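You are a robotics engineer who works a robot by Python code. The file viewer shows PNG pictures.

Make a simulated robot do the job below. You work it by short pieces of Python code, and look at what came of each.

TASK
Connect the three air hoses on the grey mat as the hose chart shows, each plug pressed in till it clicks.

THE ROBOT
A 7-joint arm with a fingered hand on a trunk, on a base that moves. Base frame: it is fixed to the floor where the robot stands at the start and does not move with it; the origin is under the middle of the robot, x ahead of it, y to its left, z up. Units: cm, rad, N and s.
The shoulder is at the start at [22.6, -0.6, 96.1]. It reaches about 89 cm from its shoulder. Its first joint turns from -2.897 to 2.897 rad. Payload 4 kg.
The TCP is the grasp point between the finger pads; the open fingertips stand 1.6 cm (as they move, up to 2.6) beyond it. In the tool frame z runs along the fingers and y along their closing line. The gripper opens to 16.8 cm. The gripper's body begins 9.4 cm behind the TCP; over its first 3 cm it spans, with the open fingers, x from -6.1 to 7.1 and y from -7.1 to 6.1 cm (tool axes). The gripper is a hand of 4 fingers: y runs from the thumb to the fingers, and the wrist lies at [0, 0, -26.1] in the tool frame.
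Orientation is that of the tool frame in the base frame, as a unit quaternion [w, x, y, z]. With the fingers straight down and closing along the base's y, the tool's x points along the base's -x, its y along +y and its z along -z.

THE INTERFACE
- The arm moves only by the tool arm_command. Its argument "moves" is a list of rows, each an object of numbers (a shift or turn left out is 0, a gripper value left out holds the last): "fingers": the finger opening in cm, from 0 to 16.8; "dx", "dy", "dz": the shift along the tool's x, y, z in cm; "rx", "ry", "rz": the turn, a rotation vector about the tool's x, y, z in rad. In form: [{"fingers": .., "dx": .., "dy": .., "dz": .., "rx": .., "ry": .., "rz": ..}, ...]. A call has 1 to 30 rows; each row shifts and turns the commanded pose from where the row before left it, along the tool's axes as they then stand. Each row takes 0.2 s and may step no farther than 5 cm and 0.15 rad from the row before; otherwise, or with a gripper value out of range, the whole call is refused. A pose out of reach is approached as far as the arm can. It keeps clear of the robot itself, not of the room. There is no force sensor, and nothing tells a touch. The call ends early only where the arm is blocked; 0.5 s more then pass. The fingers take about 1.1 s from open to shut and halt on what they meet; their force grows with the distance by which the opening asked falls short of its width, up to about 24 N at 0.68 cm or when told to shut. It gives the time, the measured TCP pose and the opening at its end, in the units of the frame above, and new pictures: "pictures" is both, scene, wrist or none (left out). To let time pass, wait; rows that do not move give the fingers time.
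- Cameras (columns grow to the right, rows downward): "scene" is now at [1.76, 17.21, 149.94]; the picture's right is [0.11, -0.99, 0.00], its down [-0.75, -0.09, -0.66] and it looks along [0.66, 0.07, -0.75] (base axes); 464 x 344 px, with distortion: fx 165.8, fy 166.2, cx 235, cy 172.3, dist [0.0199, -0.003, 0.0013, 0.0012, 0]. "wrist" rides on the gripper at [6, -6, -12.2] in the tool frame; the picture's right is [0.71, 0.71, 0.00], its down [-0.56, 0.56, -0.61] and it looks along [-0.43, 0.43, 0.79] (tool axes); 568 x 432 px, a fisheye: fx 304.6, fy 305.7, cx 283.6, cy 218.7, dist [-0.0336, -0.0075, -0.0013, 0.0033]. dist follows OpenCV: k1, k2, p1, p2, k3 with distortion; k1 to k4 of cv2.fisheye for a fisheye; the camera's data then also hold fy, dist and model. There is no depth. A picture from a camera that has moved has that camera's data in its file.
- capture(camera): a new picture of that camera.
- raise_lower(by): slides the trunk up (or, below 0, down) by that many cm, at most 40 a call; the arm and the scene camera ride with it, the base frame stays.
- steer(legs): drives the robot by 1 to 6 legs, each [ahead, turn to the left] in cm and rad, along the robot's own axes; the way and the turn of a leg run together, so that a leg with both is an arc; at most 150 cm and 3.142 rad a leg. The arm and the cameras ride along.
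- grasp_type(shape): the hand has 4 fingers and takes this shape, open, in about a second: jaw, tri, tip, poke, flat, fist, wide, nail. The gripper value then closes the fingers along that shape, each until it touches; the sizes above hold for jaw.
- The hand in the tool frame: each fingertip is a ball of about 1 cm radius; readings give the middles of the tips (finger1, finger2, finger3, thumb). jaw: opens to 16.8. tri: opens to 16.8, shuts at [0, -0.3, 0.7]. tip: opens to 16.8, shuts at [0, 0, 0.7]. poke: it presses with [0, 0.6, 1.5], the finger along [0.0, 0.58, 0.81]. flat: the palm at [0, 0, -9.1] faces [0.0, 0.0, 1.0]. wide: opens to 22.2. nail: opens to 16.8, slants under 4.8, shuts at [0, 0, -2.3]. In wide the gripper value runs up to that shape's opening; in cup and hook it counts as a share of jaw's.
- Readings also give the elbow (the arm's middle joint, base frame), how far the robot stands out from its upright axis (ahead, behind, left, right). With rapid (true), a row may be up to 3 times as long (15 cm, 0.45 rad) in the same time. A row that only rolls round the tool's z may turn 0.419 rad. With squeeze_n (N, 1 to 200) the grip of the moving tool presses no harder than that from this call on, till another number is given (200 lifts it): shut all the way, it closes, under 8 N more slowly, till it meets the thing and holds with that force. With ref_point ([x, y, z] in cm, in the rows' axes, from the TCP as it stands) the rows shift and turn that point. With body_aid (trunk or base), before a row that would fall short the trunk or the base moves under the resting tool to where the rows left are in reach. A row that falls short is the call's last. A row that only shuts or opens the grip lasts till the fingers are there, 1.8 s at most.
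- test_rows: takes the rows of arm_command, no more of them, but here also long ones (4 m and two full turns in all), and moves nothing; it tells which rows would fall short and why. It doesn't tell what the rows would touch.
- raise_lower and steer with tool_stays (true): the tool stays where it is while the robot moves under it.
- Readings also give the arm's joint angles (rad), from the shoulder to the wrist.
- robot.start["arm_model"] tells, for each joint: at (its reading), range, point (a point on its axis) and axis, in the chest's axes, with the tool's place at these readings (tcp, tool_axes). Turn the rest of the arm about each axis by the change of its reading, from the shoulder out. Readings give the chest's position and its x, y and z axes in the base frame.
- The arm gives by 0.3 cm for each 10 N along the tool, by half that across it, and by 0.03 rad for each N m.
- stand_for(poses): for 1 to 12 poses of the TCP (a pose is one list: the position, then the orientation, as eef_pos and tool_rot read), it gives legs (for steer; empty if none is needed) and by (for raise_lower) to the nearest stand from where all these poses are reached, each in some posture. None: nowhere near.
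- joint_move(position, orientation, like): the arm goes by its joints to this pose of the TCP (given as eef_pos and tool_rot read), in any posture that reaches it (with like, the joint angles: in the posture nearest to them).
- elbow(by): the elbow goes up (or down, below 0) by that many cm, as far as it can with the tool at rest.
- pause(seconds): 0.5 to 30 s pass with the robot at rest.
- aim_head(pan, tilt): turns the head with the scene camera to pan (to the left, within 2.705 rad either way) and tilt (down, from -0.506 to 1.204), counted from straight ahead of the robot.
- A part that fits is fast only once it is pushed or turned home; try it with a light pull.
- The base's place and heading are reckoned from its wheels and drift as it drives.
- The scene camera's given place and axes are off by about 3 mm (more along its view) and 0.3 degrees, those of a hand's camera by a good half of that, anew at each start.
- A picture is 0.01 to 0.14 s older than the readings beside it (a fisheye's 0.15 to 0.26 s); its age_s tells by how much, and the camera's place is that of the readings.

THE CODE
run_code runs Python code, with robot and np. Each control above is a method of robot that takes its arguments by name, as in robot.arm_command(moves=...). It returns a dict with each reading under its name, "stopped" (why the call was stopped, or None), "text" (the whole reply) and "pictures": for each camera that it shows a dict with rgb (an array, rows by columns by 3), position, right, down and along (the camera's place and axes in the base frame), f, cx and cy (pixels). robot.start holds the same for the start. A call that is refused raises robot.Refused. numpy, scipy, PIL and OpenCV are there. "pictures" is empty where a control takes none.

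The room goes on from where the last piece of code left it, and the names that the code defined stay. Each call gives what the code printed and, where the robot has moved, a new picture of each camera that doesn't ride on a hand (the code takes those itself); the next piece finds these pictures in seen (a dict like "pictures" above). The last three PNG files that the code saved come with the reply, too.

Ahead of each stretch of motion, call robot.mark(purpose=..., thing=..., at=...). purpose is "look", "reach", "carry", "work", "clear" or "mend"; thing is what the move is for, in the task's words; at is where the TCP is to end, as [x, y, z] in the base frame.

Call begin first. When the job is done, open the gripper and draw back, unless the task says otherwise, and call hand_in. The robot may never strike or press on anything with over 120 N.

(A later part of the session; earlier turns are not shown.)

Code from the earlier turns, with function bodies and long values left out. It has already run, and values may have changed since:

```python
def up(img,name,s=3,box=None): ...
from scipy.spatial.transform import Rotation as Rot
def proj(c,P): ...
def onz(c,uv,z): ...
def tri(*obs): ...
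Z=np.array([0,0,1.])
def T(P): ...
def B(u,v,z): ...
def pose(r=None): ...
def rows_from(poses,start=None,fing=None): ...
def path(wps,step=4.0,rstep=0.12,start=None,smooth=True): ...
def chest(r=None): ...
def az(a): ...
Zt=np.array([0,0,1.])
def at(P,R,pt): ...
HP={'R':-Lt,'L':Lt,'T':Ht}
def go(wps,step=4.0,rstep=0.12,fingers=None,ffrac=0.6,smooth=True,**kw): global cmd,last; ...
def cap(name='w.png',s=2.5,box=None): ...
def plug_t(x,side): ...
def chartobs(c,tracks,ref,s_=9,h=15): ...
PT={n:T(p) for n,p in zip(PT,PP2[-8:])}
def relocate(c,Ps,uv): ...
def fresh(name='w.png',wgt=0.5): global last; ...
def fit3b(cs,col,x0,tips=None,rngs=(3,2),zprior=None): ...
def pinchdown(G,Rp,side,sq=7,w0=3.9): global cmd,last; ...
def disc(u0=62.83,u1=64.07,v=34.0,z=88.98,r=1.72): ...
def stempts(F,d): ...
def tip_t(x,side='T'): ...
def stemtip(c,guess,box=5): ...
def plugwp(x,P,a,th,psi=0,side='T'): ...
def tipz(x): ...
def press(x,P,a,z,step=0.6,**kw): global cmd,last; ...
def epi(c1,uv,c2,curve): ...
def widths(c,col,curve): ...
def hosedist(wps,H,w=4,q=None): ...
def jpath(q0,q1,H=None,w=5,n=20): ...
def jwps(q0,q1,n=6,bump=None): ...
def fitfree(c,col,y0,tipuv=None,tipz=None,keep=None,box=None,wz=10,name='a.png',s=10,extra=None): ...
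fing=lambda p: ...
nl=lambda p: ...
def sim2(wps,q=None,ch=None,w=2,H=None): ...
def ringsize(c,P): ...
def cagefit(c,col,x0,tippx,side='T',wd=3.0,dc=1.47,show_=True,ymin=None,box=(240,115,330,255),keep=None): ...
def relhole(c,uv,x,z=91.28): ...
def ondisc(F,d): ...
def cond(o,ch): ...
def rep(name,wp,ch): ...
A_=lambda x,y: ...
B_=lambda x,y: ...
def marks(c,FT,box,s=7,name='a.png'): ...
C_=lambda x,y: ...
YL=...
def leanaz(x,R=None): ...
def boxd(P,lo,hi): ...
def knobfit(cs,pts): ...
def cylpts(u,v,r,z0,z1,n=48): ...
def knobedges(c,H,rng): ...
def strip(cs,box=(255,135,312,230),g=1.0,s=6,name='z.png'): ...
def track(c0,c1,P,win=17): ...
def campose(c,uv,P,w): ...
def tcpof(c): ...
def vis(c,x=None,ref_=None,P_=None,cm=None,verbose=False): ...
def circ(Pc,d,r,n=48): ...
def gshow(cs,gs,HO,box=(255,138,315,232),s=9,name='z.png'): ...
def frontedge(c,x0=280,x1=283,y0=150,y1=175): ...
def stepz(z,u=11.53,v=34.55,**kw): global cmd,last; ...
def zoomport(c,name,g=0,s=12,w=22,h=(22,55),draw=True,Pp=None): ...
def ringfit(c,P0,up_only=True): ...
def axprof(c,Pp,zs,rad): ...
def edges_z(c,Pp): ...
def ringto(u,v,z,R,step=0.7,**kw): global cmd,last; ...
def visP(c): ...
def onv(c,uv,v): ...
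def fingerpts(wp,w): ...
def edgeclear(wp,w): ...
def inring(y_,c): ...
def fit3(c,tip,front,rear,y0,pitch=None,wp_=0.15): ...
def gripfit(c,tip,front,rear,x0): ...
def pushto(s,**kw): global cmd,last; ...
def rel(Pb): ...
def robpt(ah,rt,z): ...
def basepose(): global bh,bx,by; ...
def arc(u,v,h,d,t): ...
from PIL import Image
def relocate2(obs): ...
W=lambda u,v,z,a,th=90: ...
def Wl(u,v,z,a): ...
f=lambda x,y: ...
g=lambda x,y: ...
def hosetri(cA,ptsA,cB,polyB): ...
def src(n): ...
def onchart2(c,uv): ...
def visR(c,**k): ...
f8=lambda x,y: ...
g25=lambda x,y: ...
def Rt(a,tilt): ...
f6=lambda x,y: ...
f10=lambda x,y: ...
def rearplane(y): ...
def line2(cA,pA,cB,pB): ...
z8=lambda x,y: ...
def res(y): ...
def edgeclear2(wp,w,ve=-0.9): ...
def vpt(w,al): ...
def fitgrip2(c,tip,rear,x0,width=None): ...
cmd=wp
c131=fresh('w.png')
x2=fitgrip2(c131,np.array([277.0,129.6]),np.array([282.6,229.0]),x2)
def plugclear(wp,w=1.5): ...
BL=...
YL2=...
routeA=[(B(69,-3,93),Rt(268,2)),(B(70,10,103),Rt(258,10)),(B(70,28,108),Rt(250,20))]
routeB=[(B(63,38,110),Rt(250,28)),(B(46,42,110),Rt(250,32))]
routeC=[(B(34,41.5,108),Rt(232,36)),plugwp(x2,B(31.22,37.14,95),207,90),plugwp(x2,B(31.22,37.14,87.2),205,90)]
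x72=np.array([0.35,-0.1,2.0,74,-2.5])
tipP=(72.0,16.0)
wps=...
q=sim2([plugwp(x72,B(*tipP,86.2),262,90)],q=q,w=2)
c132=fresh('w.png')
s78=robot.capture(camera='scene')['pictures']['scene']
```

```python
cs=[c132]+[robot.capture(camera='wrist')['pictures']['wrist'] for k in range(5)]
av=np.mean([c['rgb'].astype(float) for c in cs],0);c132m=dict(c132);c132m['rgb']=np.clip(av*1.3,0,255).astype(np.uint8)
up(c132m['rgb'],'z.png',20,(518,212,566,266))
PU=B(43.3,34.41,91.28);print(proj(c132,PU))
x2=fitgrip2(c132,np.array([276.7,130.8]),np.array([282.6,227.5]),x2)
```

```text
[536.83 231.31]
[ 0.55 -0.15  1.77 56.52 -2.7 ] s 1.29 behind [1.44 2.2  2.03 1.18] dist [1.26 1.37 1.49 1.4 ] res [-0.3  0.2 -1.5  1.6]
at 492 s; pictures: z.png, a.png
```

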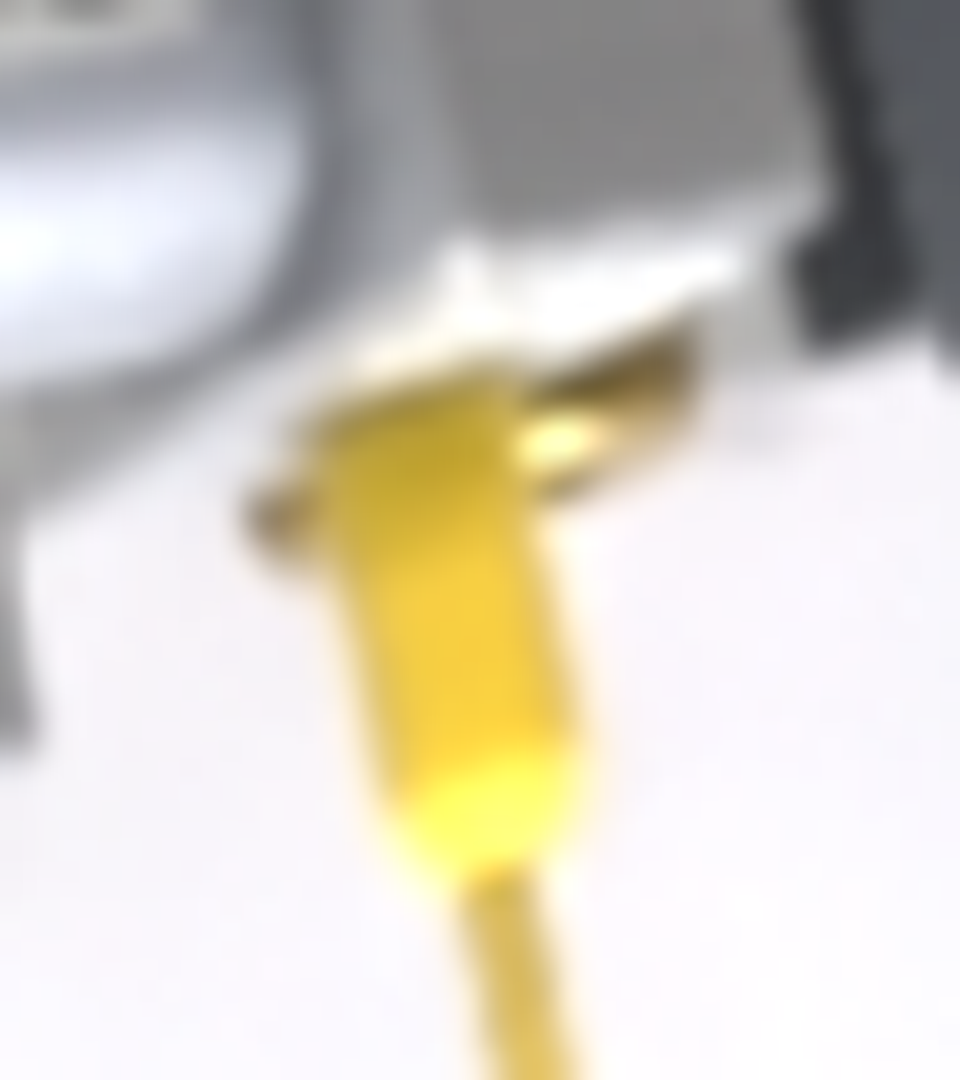

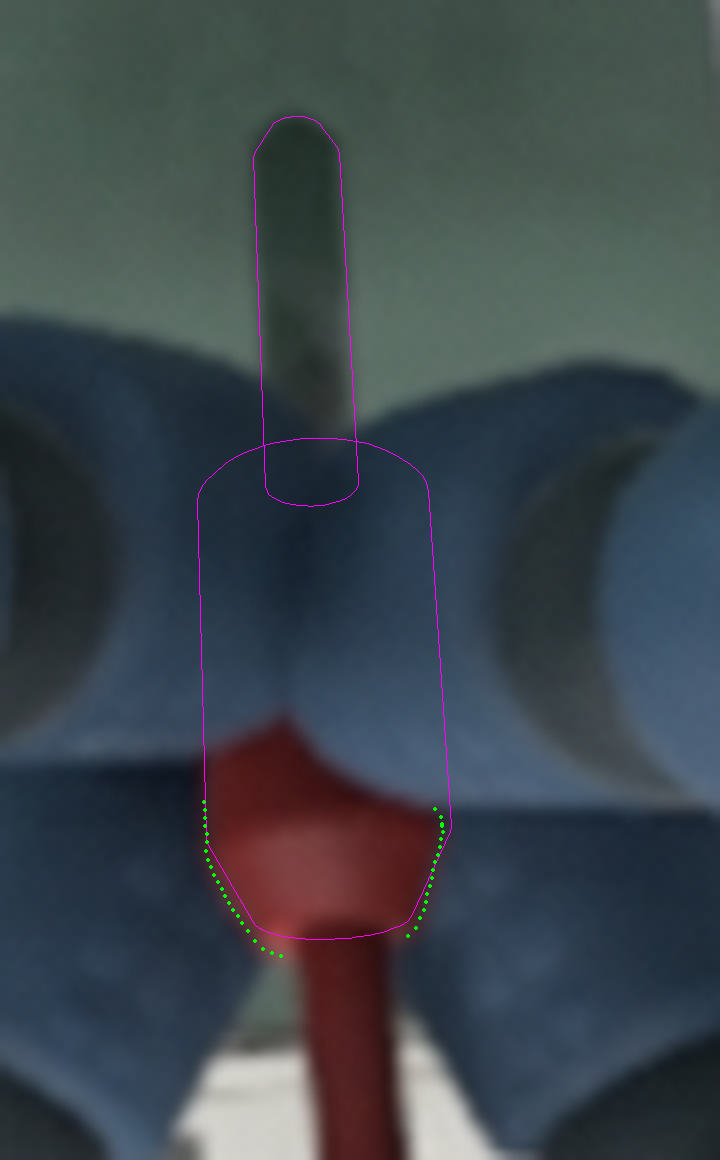

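```python
PfM=[(onz(c132,np.array(p,float),z),r) for p,z,r in [((187,13),87.0,0.6),((209,64),87.0,0.6),((24,144),87.0,0.9),((39,194),87.0,1.8),((483,152),86.7,1.0),((553,149),86.7,1.2),((500,211),89.5,1.4),((90,208),87.3,1.4),((512,250),91,1.2),((464,196),86.7,1.2)]]
PfM+=[(onchart2(c132,p),r) for p,r in [((275,277),1.6),((262,327),1.6),((357,258),1.6)]]
def visM(c,**k): return vis(c,x2,c132,PfM,**k)
print(T(cmd[0]+cmd[1]@tip_t(x2)))
t0=T(cmd[0]+cmd[1]@tip_t(x2));wp=(cmd[0]+(86.22-t0[2])*Z,cmd[1])
last=robot.arm_command(moves=rows_from(path([wp],0.35,0.05,start=cmd),start=cmd));cmd=wp
print(tipz(x2),last['fingertips'],last['gripper_width'])
c133=visM(cap('w.png'),verbose=True);strip([c132,c133],box=(245,115,320,245),s=8)
```

```text
[72.05 16.15 87.17]
[72.06 16.17 86.46] [[0.88, -0.06, 0.01], [-0.01, 1.65, 0.34], [-1.83, 0.04, 0.51], [0.07, -1.19, 0.09]] 2.76
[0.2  0.13 0.25 0.17 0.12 0.15 0.28 0.31 0.27 0.   0.31 0.39 0.22] [0.13 0.01 0.02 0.02 0.   0.   0.13 0.04 0.01 0.06 0.01 0.01 0.09]
12 res 0.14 tip [72.14 16.05 86.44] cmd [72.05 16.15 86.22] diff [ 0.09 -0.11  0.22] rot [ 0. -4.  4.]
at 493 s; pictures: scene, w.png, z.png
```

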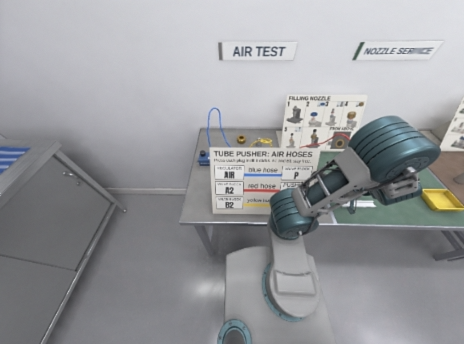

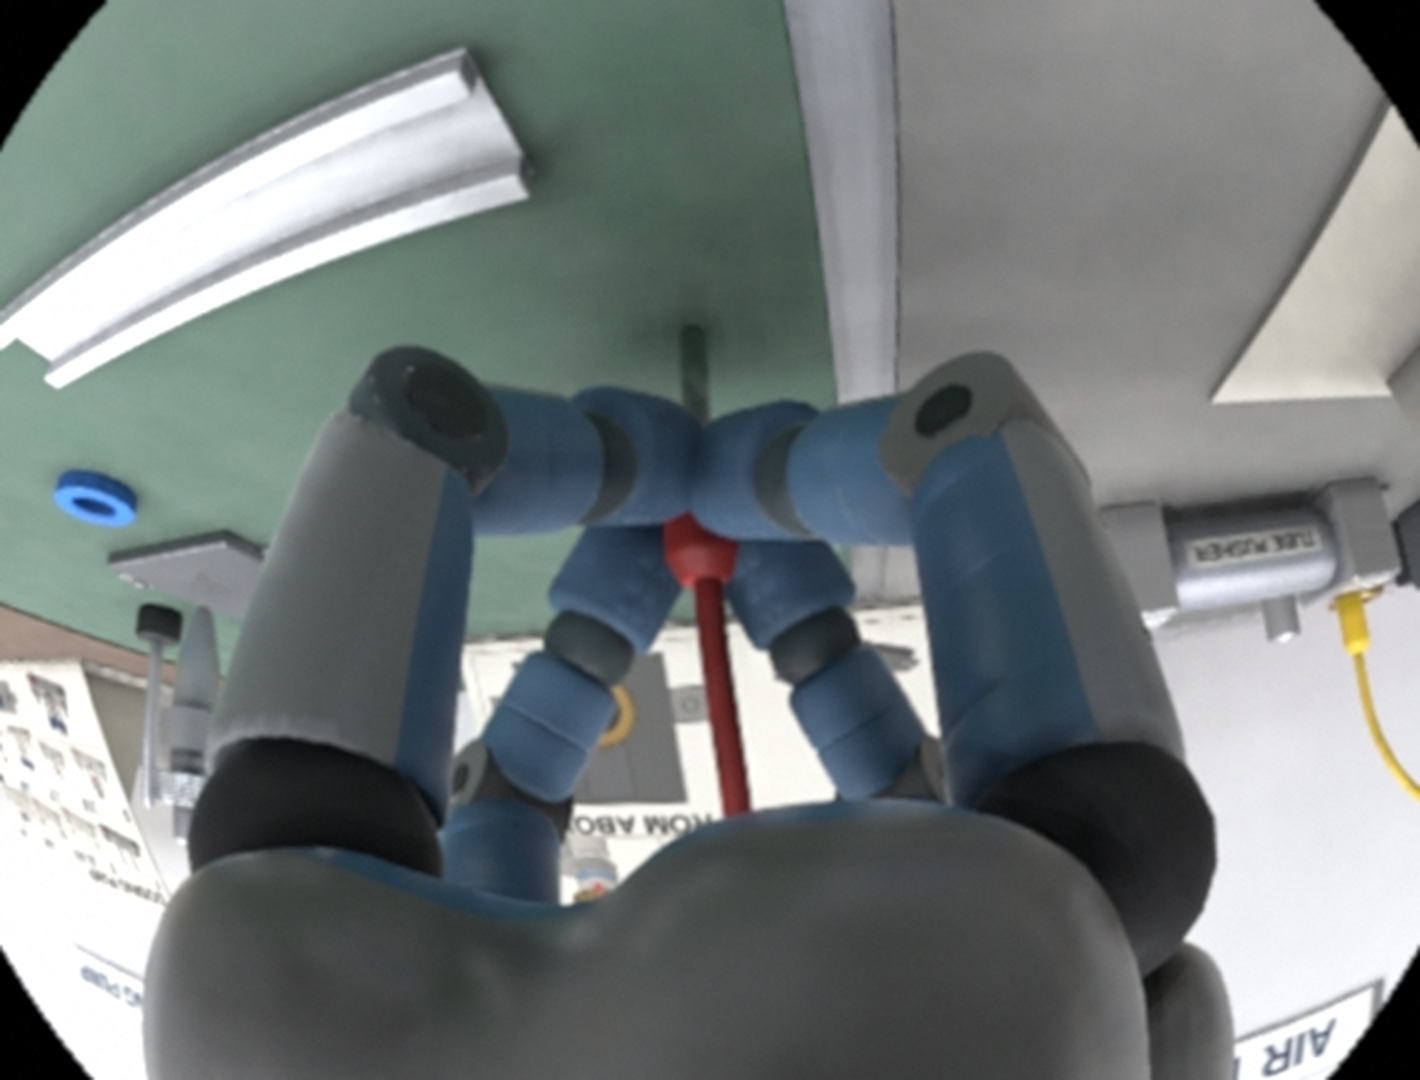

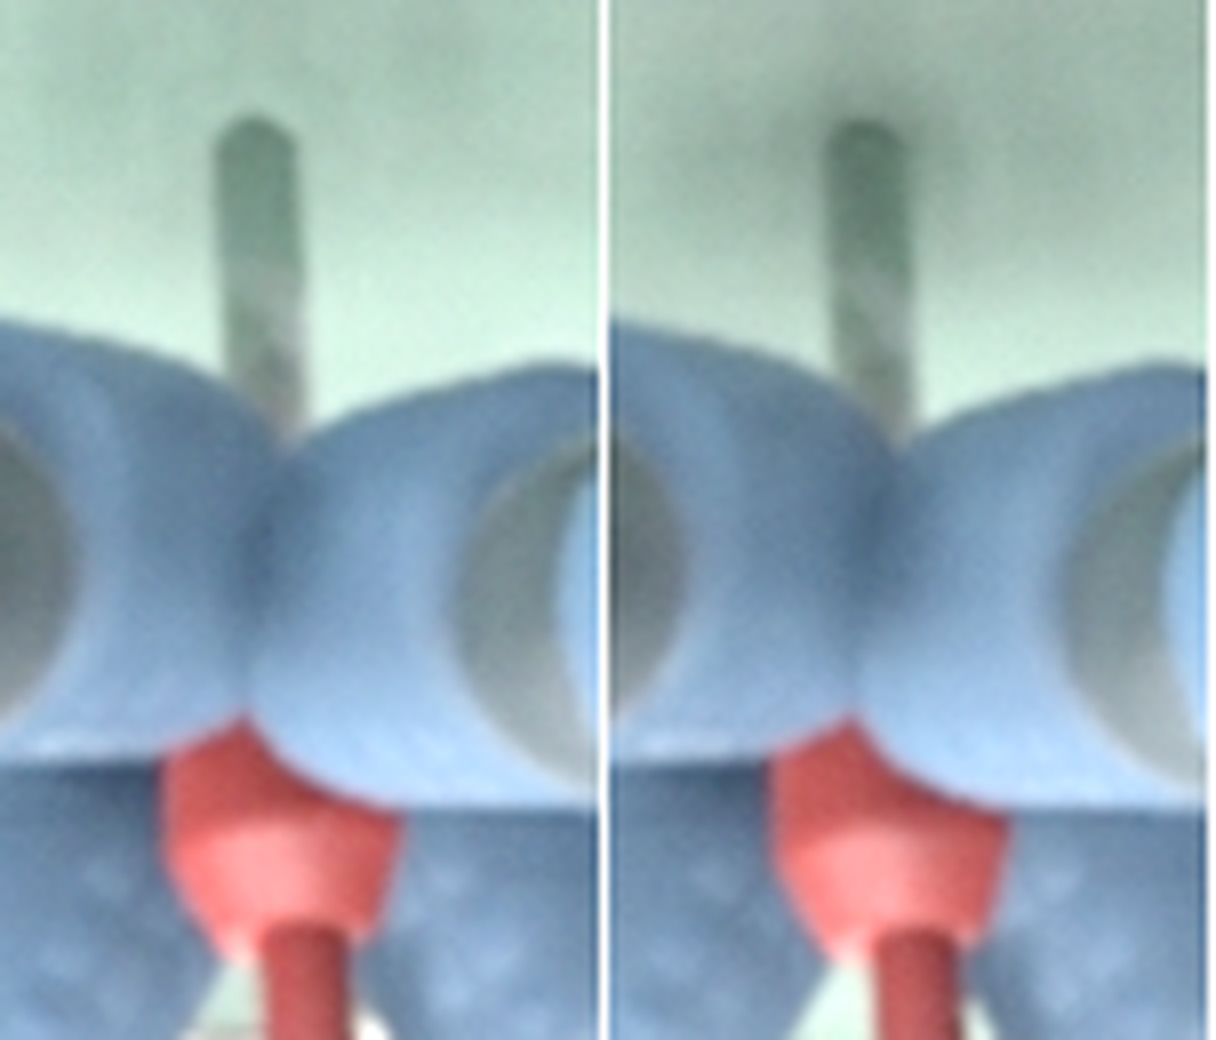

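```python
F,d=plug_t(x2,'T');piv=F-1.7*d;Pw=cmd[0]+cmd[1]@piv
lt=np.cross(Zt,HP['T']);ax=cmd[1]@lt
def rotby(deg,sh):
    for sg in (1,-1):
        Rn=Rot.from_rotvec(sg*np.radians(deg)*ax).as_matrix()@base_[1]
        if Rn[2,2]<base_[1][2,2]: return at(Pw+sh*az(262),Rn,piv)
base_=cmd
wp=rotby(17,0.35);print(T(wp[0]),np.degrees(np.arccos(-wp[1][2,2])));q=sim2([wp],w=2)
last=robot.arm_command(moves=rows_from(path([wp],0.3,0.035,start=cmd),start=cmd),squeeze_n=11);cmd=wp
print(last['fingertips'],last['gripper_width'],last['stopped'])
c134=cap('w.png');p,R=pose();print('err',T(p)-T(cmd[0]));strip([c133,c134],box=(245,115,320,245),s=8)
```

```text
[71.83 15.39 91.01] 16.29132133784956
[71.8 15.4 91. ] q [-0.01  1.19  0.33  2.06 -0.31  0.6  -1.56] err 0.00 marg 0.32 sv 12.2 dq 0.06 [(3.1, 'table', 'dist'), (7.7, 'chart1', 'prox'), (8.2, 'washer', 'dist')]
[[1.11, -0.1, 0.14], [-0.01, 1.65, 0.34], [-1.71, -0.04, 0.27], [-0.01, -1.45, 0.21]] 2.9 None
err [-0.03  0.05  0.16]
at 497 s; pictures: scene, w.png, z.png
```

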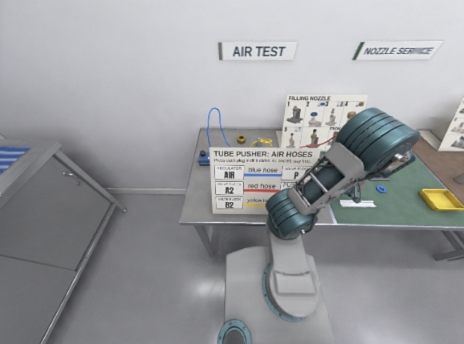

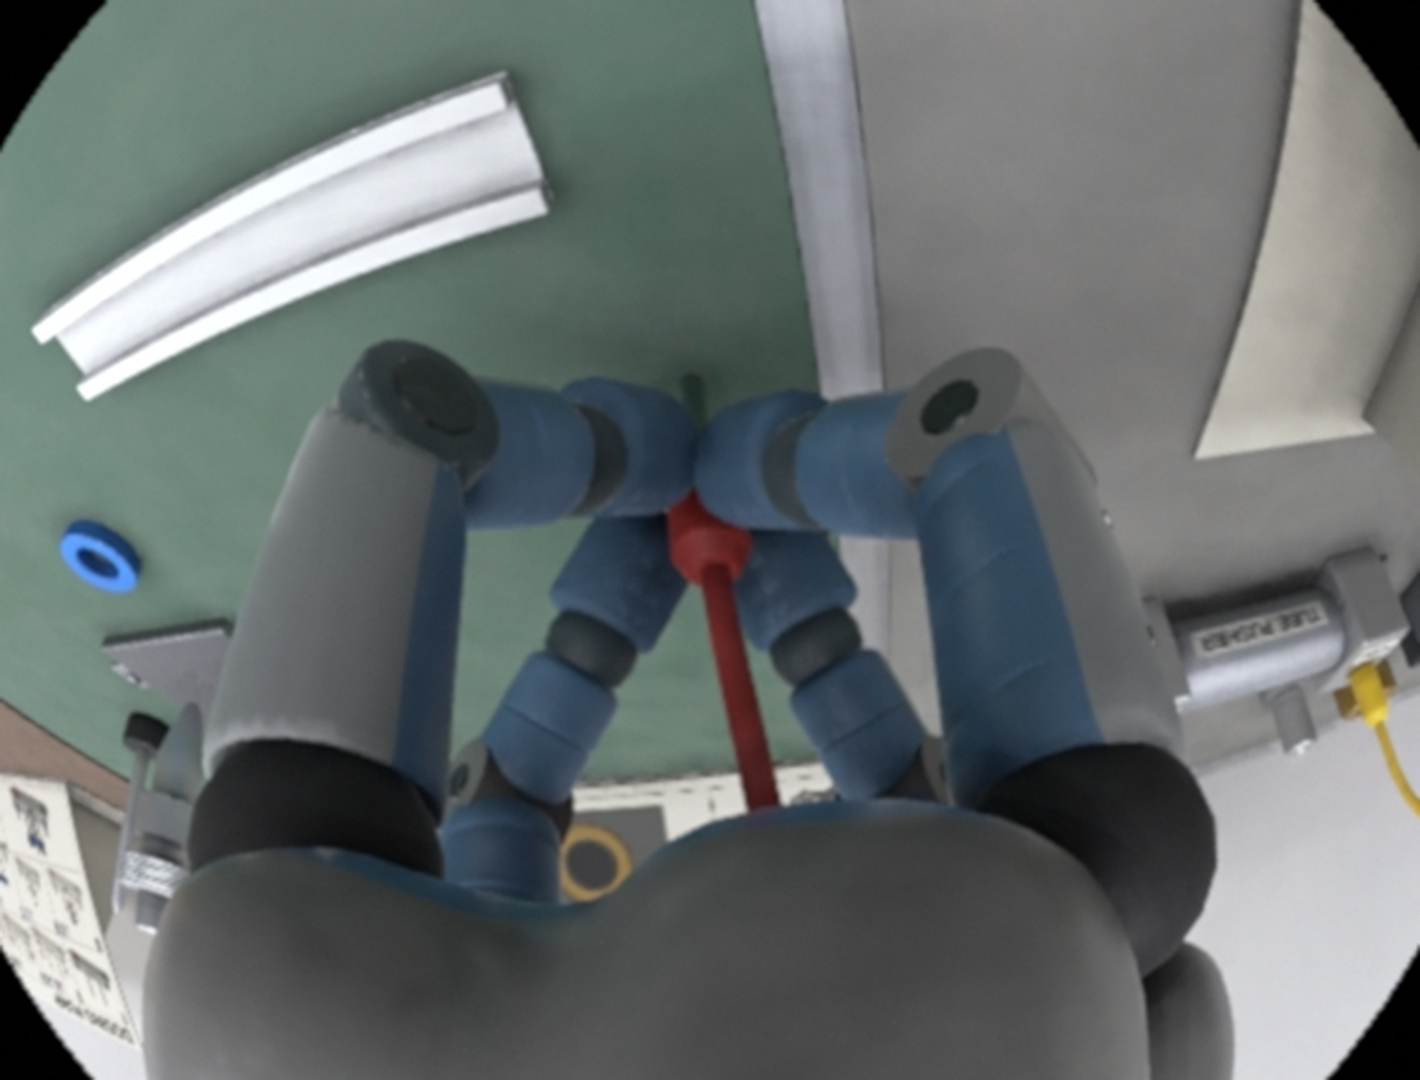

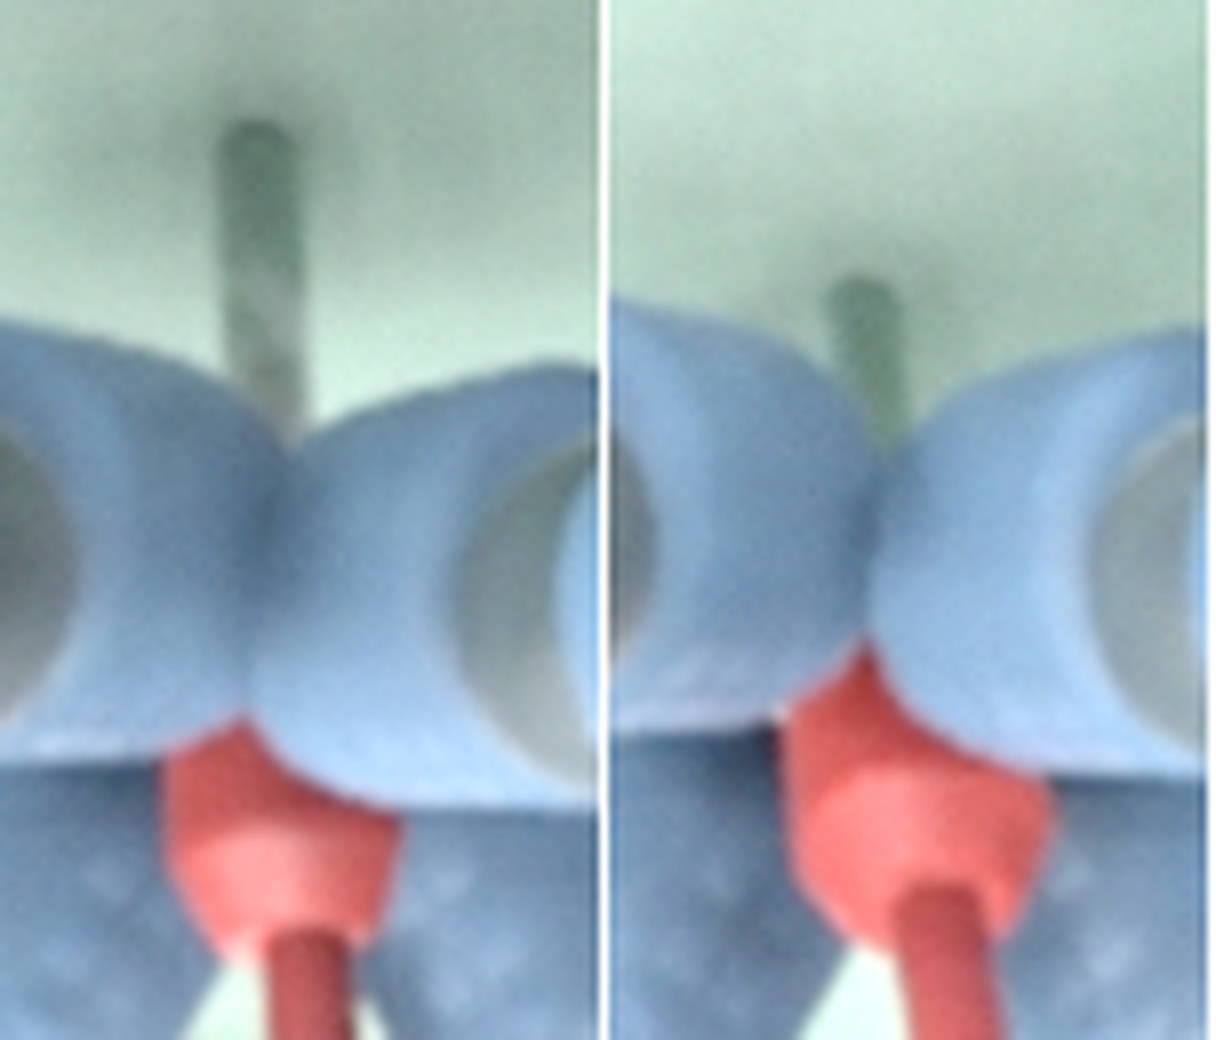

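```python
x2=fitgrip2(c134,np.array([276.3,150.8]),np.array([286.2,224.0]),[0.1,-0.1,1.8,74,-4])
routeA=[(B(71.6,16,95),Rt(260,16)),(B(70.5,22,104),Rt(255,17)),(B(67.5,32,109),Rt(248,20))]
routeB=[(B(60,38.5,110),Rt(245,24)),(B(47,41.5,110),Rt(242,25))]
routeC=[(B(35,41,107),Rt(228,22)),plugwp(x2,B(31.22,37.14,95),208,90),plugwp(x2,B(31.22,37.14,87.2),205,90)]
q=sim2(routeA+routeB+routeC,H=[YL,YL2,BL],w=2)
for a in (195,205,215,225): print(a,plugclear(plugwp(x2,B(31.22,37.14,88.43),a,90)))
robot.mark(purpose='carry',thing='second plug of the red hose to valve A2',at=[float(v) for v in routeC[1][0]])
go(routeA,step=2.8,rstep=0.09,squeeze_n=22)
c135=fresh('w.png');s79=robot.capture(camera='scene')['pictures']['scene'];up(s79['rgb'],'s.png',6,(220,60,400,210))
```

```text
[ 0.23 -0.09  1.5  79.12 -4.93] s 0.93 behind [1.28 1.51 1.37 1.03] dist [1.11 1.61 1.72 1.45] res [-0.2  0.3 -1.2  2.2]
[71.6 16.  95. ] q [-0.02  1.17  0.22  2.03 -0.3   0.7  -1.54] err 0.00 marg 0.51 sv 12.1 dq 0.05 [(5.7, 'table', 'dist'), (7.4, 'chart1', 'prox'), (9.2, 'washer', 'dist')]
[ 70.5  22.  104. ] q [-0.04  1.03  0.16  1.78 -0.34  0.95 -1.21] err 0.01 marg 0.55 sv 10.6 dq 0.06 [(6.0, 'chart1', 'prox'), (8.4, 'table', 'dist'), (10.8, 'washer', 'dist')]
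[ 67.5  32.  109. ] q [-0.09  0.81  0.28  1.46 -0.23  1.06 -0.9 ] err 0.02 marg 0.81 sv 8.7 dq 0.06 [(5.0, 'chart1', 'cam'), (9.8, 'table', 'link1'), (16.4, 'pusher', 'dist')]
[ 60.   38.5 110. ] q [-0.23  0.71  0.32  1.38 -0.02  1.01 -0.79] err 0.01 marg 0.95 sv 8.6 dq 0.04 [(4.1, 'chart1', 'cam'), (9.8, 'table', 'link1'), (11.7, 'chart2', 'dist')]
[ 47.   41.5 110. ] q [-0.45  0.59  0.36  1.35  0.27  1.01 -0.7 ] err 0.01 marg 1.00 sv 6.9 dq 0.05 [(5.1, 'hose', 'cam'), (6.2, 'chart1', 'cam'), (9.7, 'chart2', 'dist')]
[ 35.  41. 107.] q [-0.59  0.41  0.53  1.17  0.71  1.09 -0.55] err 0.01 marg 0.76 sv 4.0 dq 0.07 [(2.6, 'hose', 'prox'), (8.4, 'chart1', 'cam'), (10.3, 'chart2', 'dist')]
[31.2 37.1 99.4] q [-0.79  0.65  0.66  1.18  0.53  1.18  0.37] err 0.02 marg 0.75 sv 3.9 dq 0.07 [(-0.4, 'hose', 'prox'), (6.9, 'valve', 'dist'), (9.0, 'chart1', 'cam')]
[31.2 37.1 91.6] q [-0.87  0.77  0.78  1.26  0.37  1.    0.56] err 0.01 marg 0.85 sv 5.5 dq 0.05 [(-1.5, 'hose', 'cam'), (-1.0, 'valve', 'dist'), (4.2, 'table', 'dist')]
195 {'P': '2.1 prox', 'B2': '1.0 dist', 'PUSH': '8.6 prox', 'AIR': '9.9 cam', 'blue': '-1.8 cam', 'yel': '-0.9 prox'}
205 {'P': '2.9 prox', 'B2': '1.5 dist', 'PUSH': '7.8 prox', 'AIR': '9.6 cam', 'blue': '-0.9 cam', 'yel': '-0.6 prox'}
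215 {'P': '3.9 prox', 'B2': '1.1 dist', 'PUSH': '7.0 prox', 'AIR': '9.8 cam', 'blue': '0.8 cam', 'yel': '-0.1 prox'}
225 {'P': '3.9 prox', 'B2': '0.5 dist', 'PUSH': '6.4 prox', 'AIR': '10.4 cam', 'blue': '2.5 cam', 'yel': '-0.1 palm'}
t 499.4 stopped None tcp [ 78.48  26.77 109.16] T [ 67.52  32.03 109.16] w 2.73 q [-0.068, 0.784, 0.272, 1.463, -0.229, 1.066, -0.892] elbowT [ 46.95   0.94 134.87] trunk [-58.9, 0.1]
  errT [0.02 0.03 0.16] [ 2. -1.  3.] tips [[0.91, -0.02, -0.02], [0.08, 1.44, 0.21], [-1.71, -0.04, 0.27], [0.01, -1.12, -0.05]]
at 500 s; pictures: scene, a.png, w.png, s.png
```

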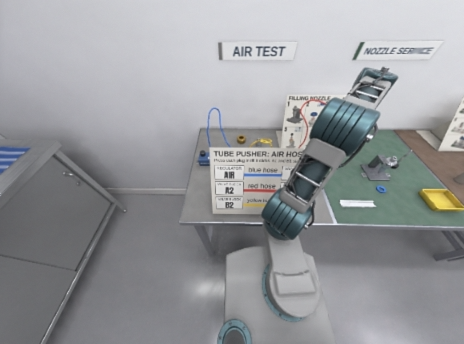

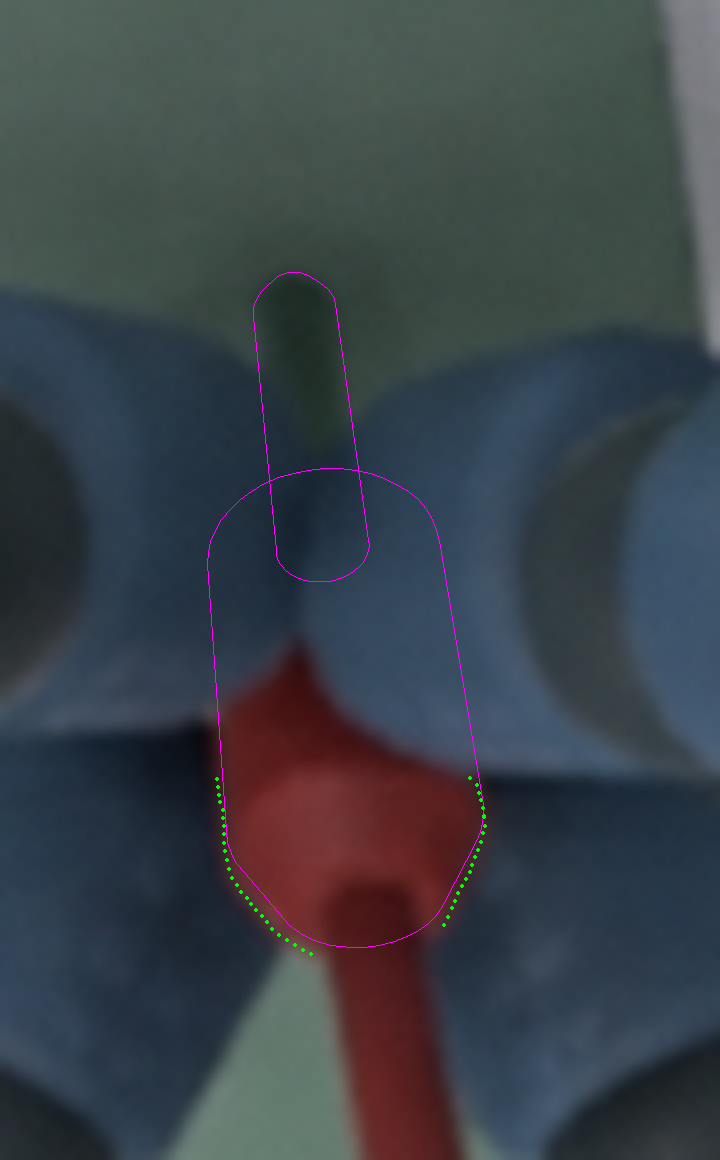

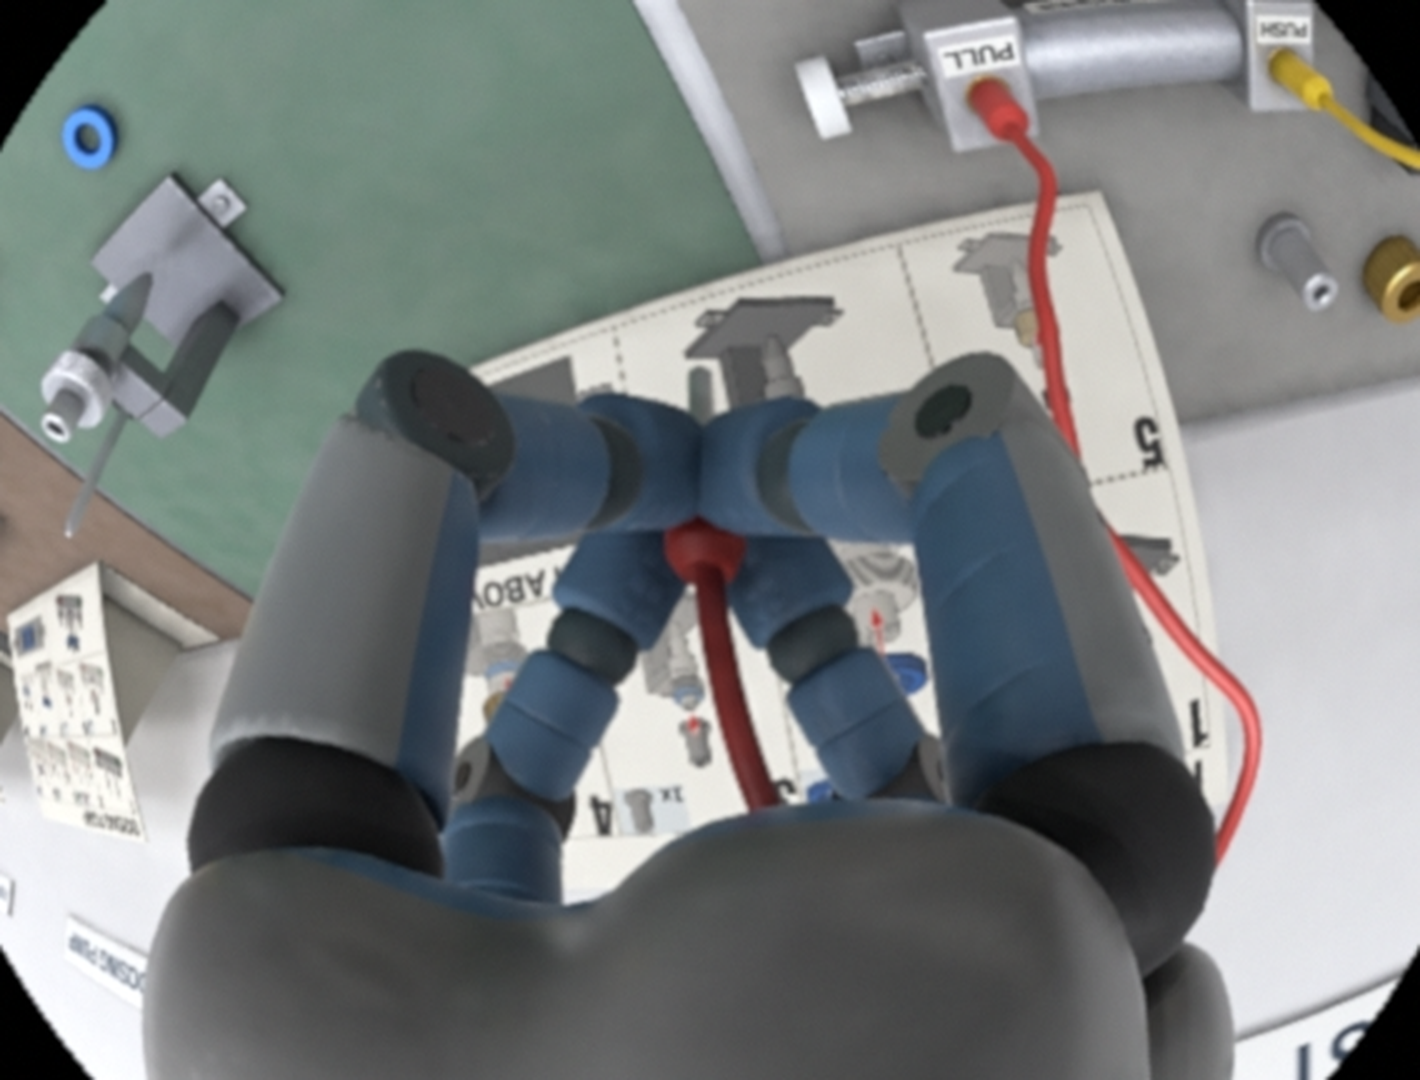

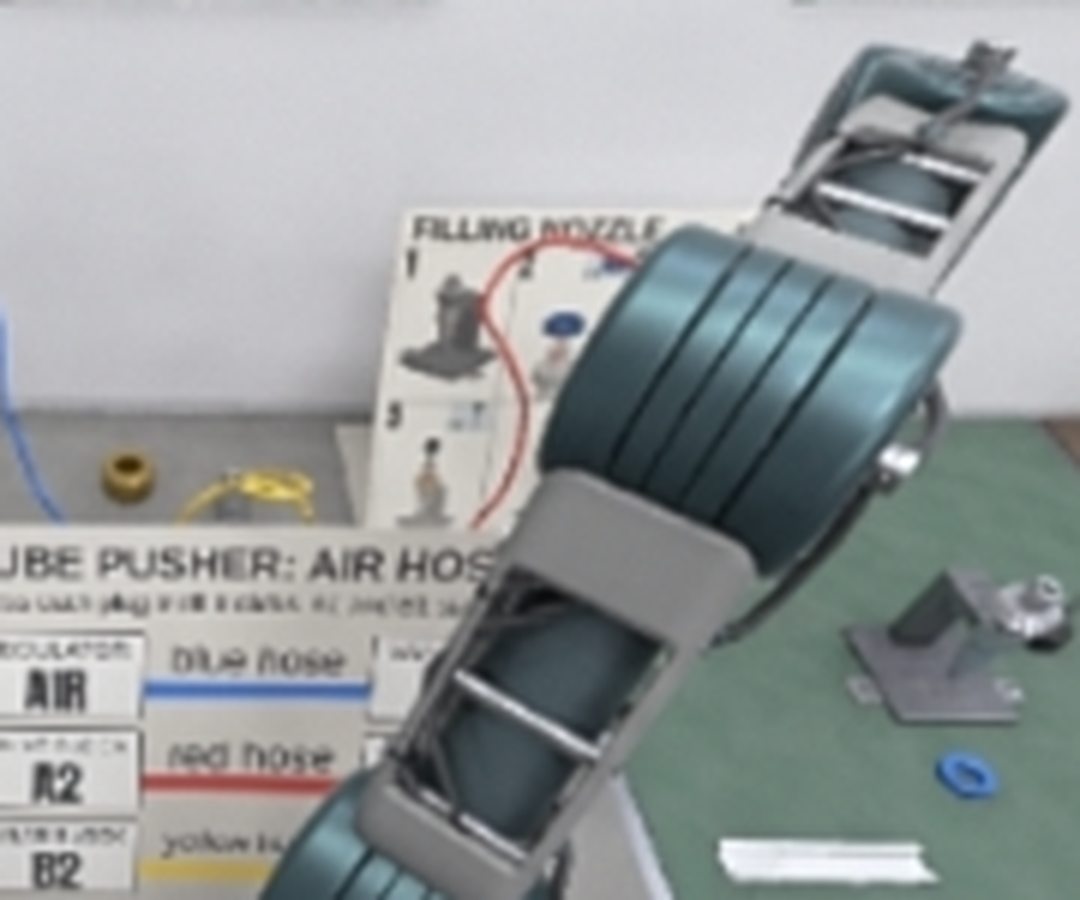

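```python
def avg(c,n=5):
    cs=[c]+[robot.capture(camera='wrist')['pictures']['wrist'] for k in range(n)];d=dict(c);d['rgb']=np.round(np.mean([k['rgb'].astype(float) for k in cs],0)).astype(np.uint8);return d
c135m=avg(c135)
strip([c132,c134,c135m],box=(250,120,315,245),s=7,name='z.png')
ims=[]
for nm in ('PULL','PUSH'):
    Pp=ringfit(c135m,B(*PT[nm][:2],91.28));print(nm,T(Pp),edges_z(c135m,Pp))
    ims.append(zoomport(c135m,nm,Pp=Pp,s=14,w=24,h=(10,34),draw=False))
Image.fromarray(np.concatenate(ims,1)).save('b.png')
print(hosetri(s79,[(220+x/6-.5,60+y/6-.5) for x,y in [(475,527),(510,480),(525,420),(512,365),(484,310),(510,262),(560,240)]],c135,[g25(*p) for p in [(1018,135),(1048,180),(1038,270),(1050,380),(1075,460),(1130,570),(1190,650),(1245,700),(1252,760),(1222,860)]]))
print('nozzle top',T(tri((c135,g25(1320,292)),(c134,g25(1301,746)))[0]),T(onz(c135,g25(1283,243),86.5)))
```

```text
PULL [57.14 34.38 91.28] [('front(R)', -0.27), ('front(hue)', 0.31), ('cone', 2.31), ('root', 2.74)]
PUSH [42.94 34.47 91.28] [('front(R)', -0.34), ('front(hue)', 0.36), ('cone', 2.19), ('root', 2.69)]
[[ 57.02  34.75  97.1    0.63]
 [ 58.81  35.75 101.4    1.12]
 [ 59.13  37.97 105.7    0.97]
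 [ 57.59  40.43 109.1    1.01]
 [ 54.85  42.65 112.5    0.46]
 [ 55.96  43.58 115.9    0.86]
 [ 58.27  41.91 118.5   37.59]]
nozzle top [38.91 48.34 91.16] [38.63 48.66 86.5 ]
at 500 s; pictures: z.png, b.png
```

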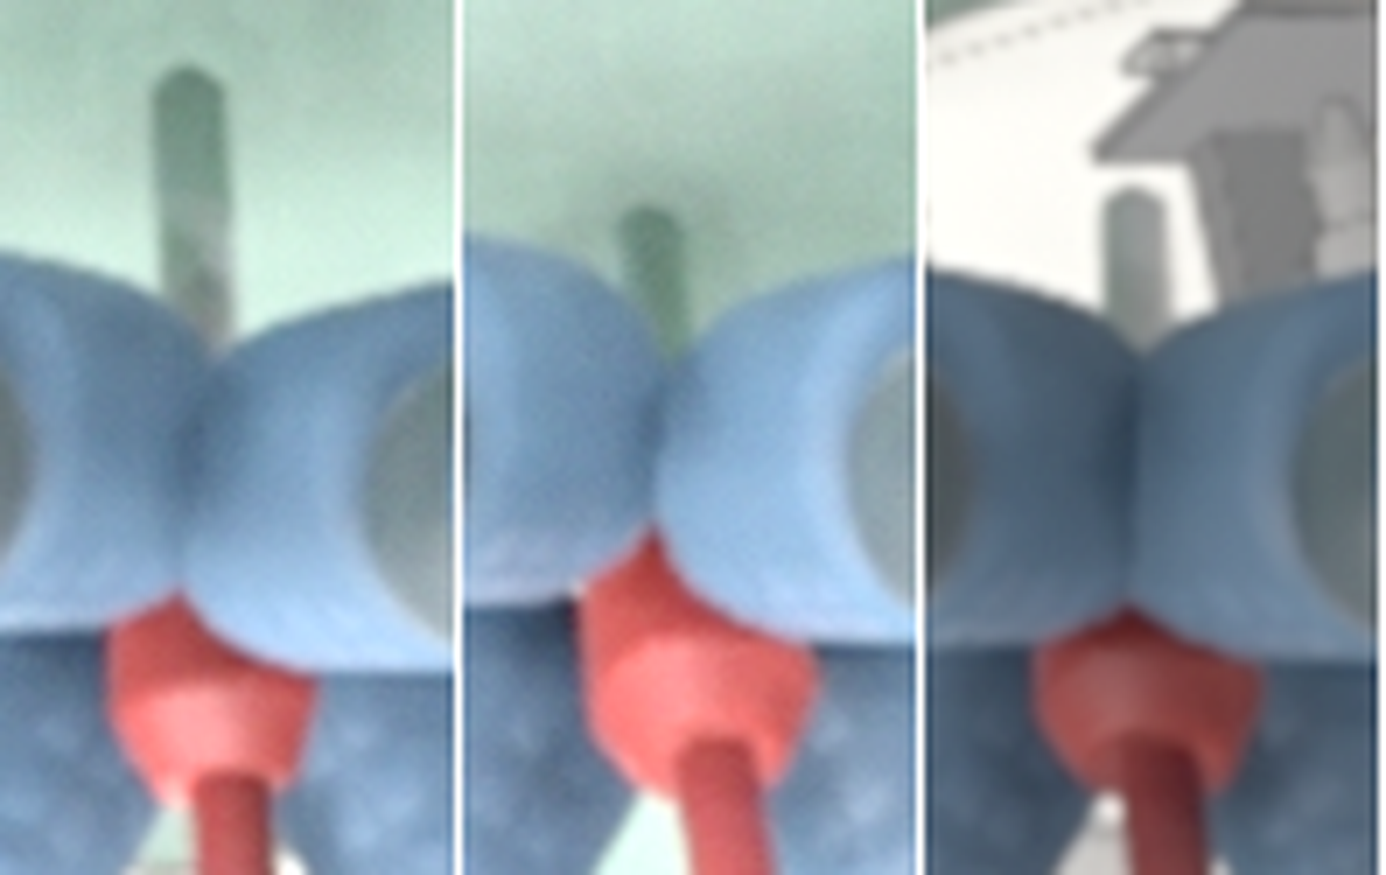

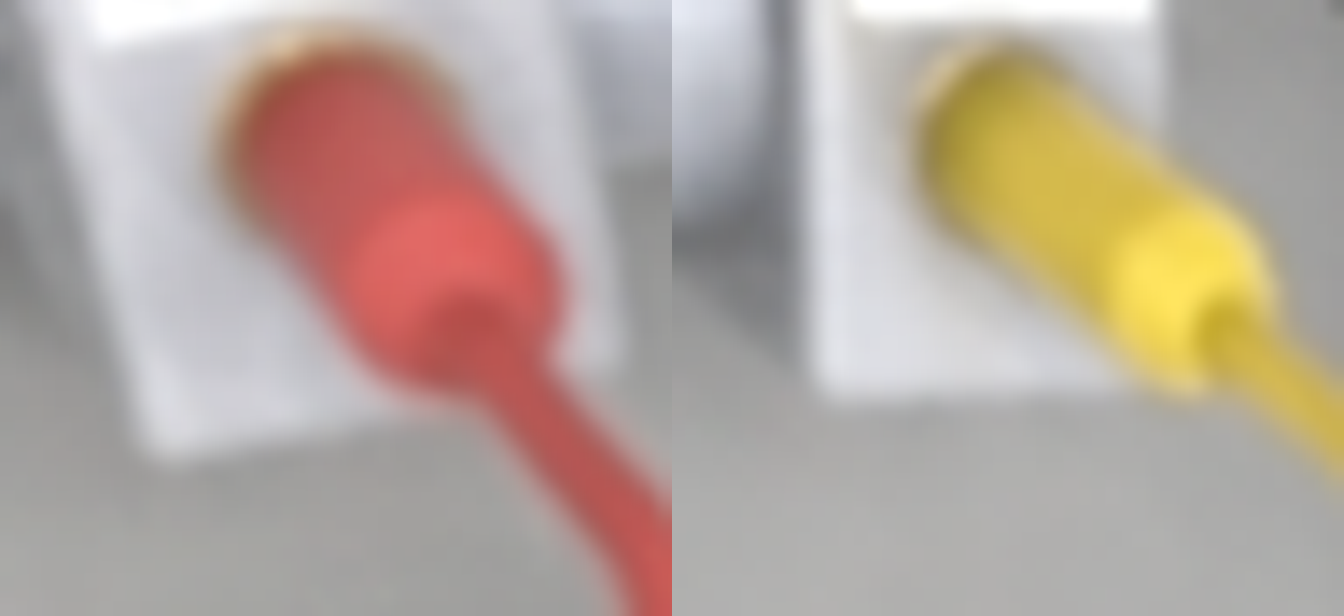

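```python
x2=cagefit(c135m,'r',[0.3,-0.1,1.7,74,-2],(279.7,146.2),dc=1.42,ymin=216,wd=3,box=(240,125,330,255))
RS=[(57.3,34.4,94),(57.2,34.8,97),(58.8,35.8,101.4),(59.1,38,105.7),(57.6,40.4,109),(54.9,42.6,112.5),(56,43.6,116)]
routeB=[(B(58,32.7,111),Rt(245,22)),(B(51,35.5,111.3),Rt(240,23)),(B(44.5,40.5,110.3),Rt(235,24))]
q=sim2(routeB,H=[YL,YL2,BL,RS],w=2)
go(routeB,step=2.5,rstep=0.09)
c136=fresh('w.png');s80=robot.capture(camera='scene')['pictures']['scene'];up(s80['rgb'],'s.png',6,(190,40,370,190))
```

```text
x [ 0.01 -0.04  1.83 73.78 -1.58 -0.53  1.37] dist [1.26 1.25 1.47 1.43] behind front [1.53 1.83 1.66 1.35] tip [ 0.49 -0.66  4.57] res 0.18485794808269454
[ 58.   32.7 111. ] q [-0.27  0.79  0.13  1.59 -0.05  1.03 -0.81] err 0.01 marg 0.95 sv 8.8 dq 0.04 [(4.3, 'chart1', 'cam'), (4.9, 'hose', 'dist'), (9.8, 'table', 'link1')]
[ 51.   35.5 111.3] q [-0.42  0.7   0.18  1.53  0.19  1.03 -0.72] err 0.02 marg 0.97 sv 7.7 dq 0.06 [(4.6, 'hose', 'dist'), (5.1, 'chart1', 'cam'), (10.1, 'table', 'link1')]
[ 44.5  40.5 110.3] q [-0.49  0.54  0.37  1.31  0.46  1.06 -0.67] err 0.02 marg 0.95 sv 5.6 dq 0.06 [(4.8, 'hose', 'dist'), (6.1, 'chart1', 'cam'), (10.5, 'table', 'link1')]
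t 503.0 stopped None tcp [ 76.58  51.23 110.25] T [ 44.47  40.43 110.25] w 2.41 q [-0.503, 0.559, 0.375, 1.306, 0.454, 1.056, -0.661] elbowT [ 34.13   3.8  133.57] trunk [-58.9, 0.1]
  errT [-0.03 -0.07 -0.05] [ 1.  0. -1.] tips [[0.89, -0.02, 0.07], [0.07, 1.52, 0.26], [-1.72, -0.07, 0.41], [-0.01, -1.11, 0.18]]
at 504 s; pictures: scene, a.png, w.png, s.png
```

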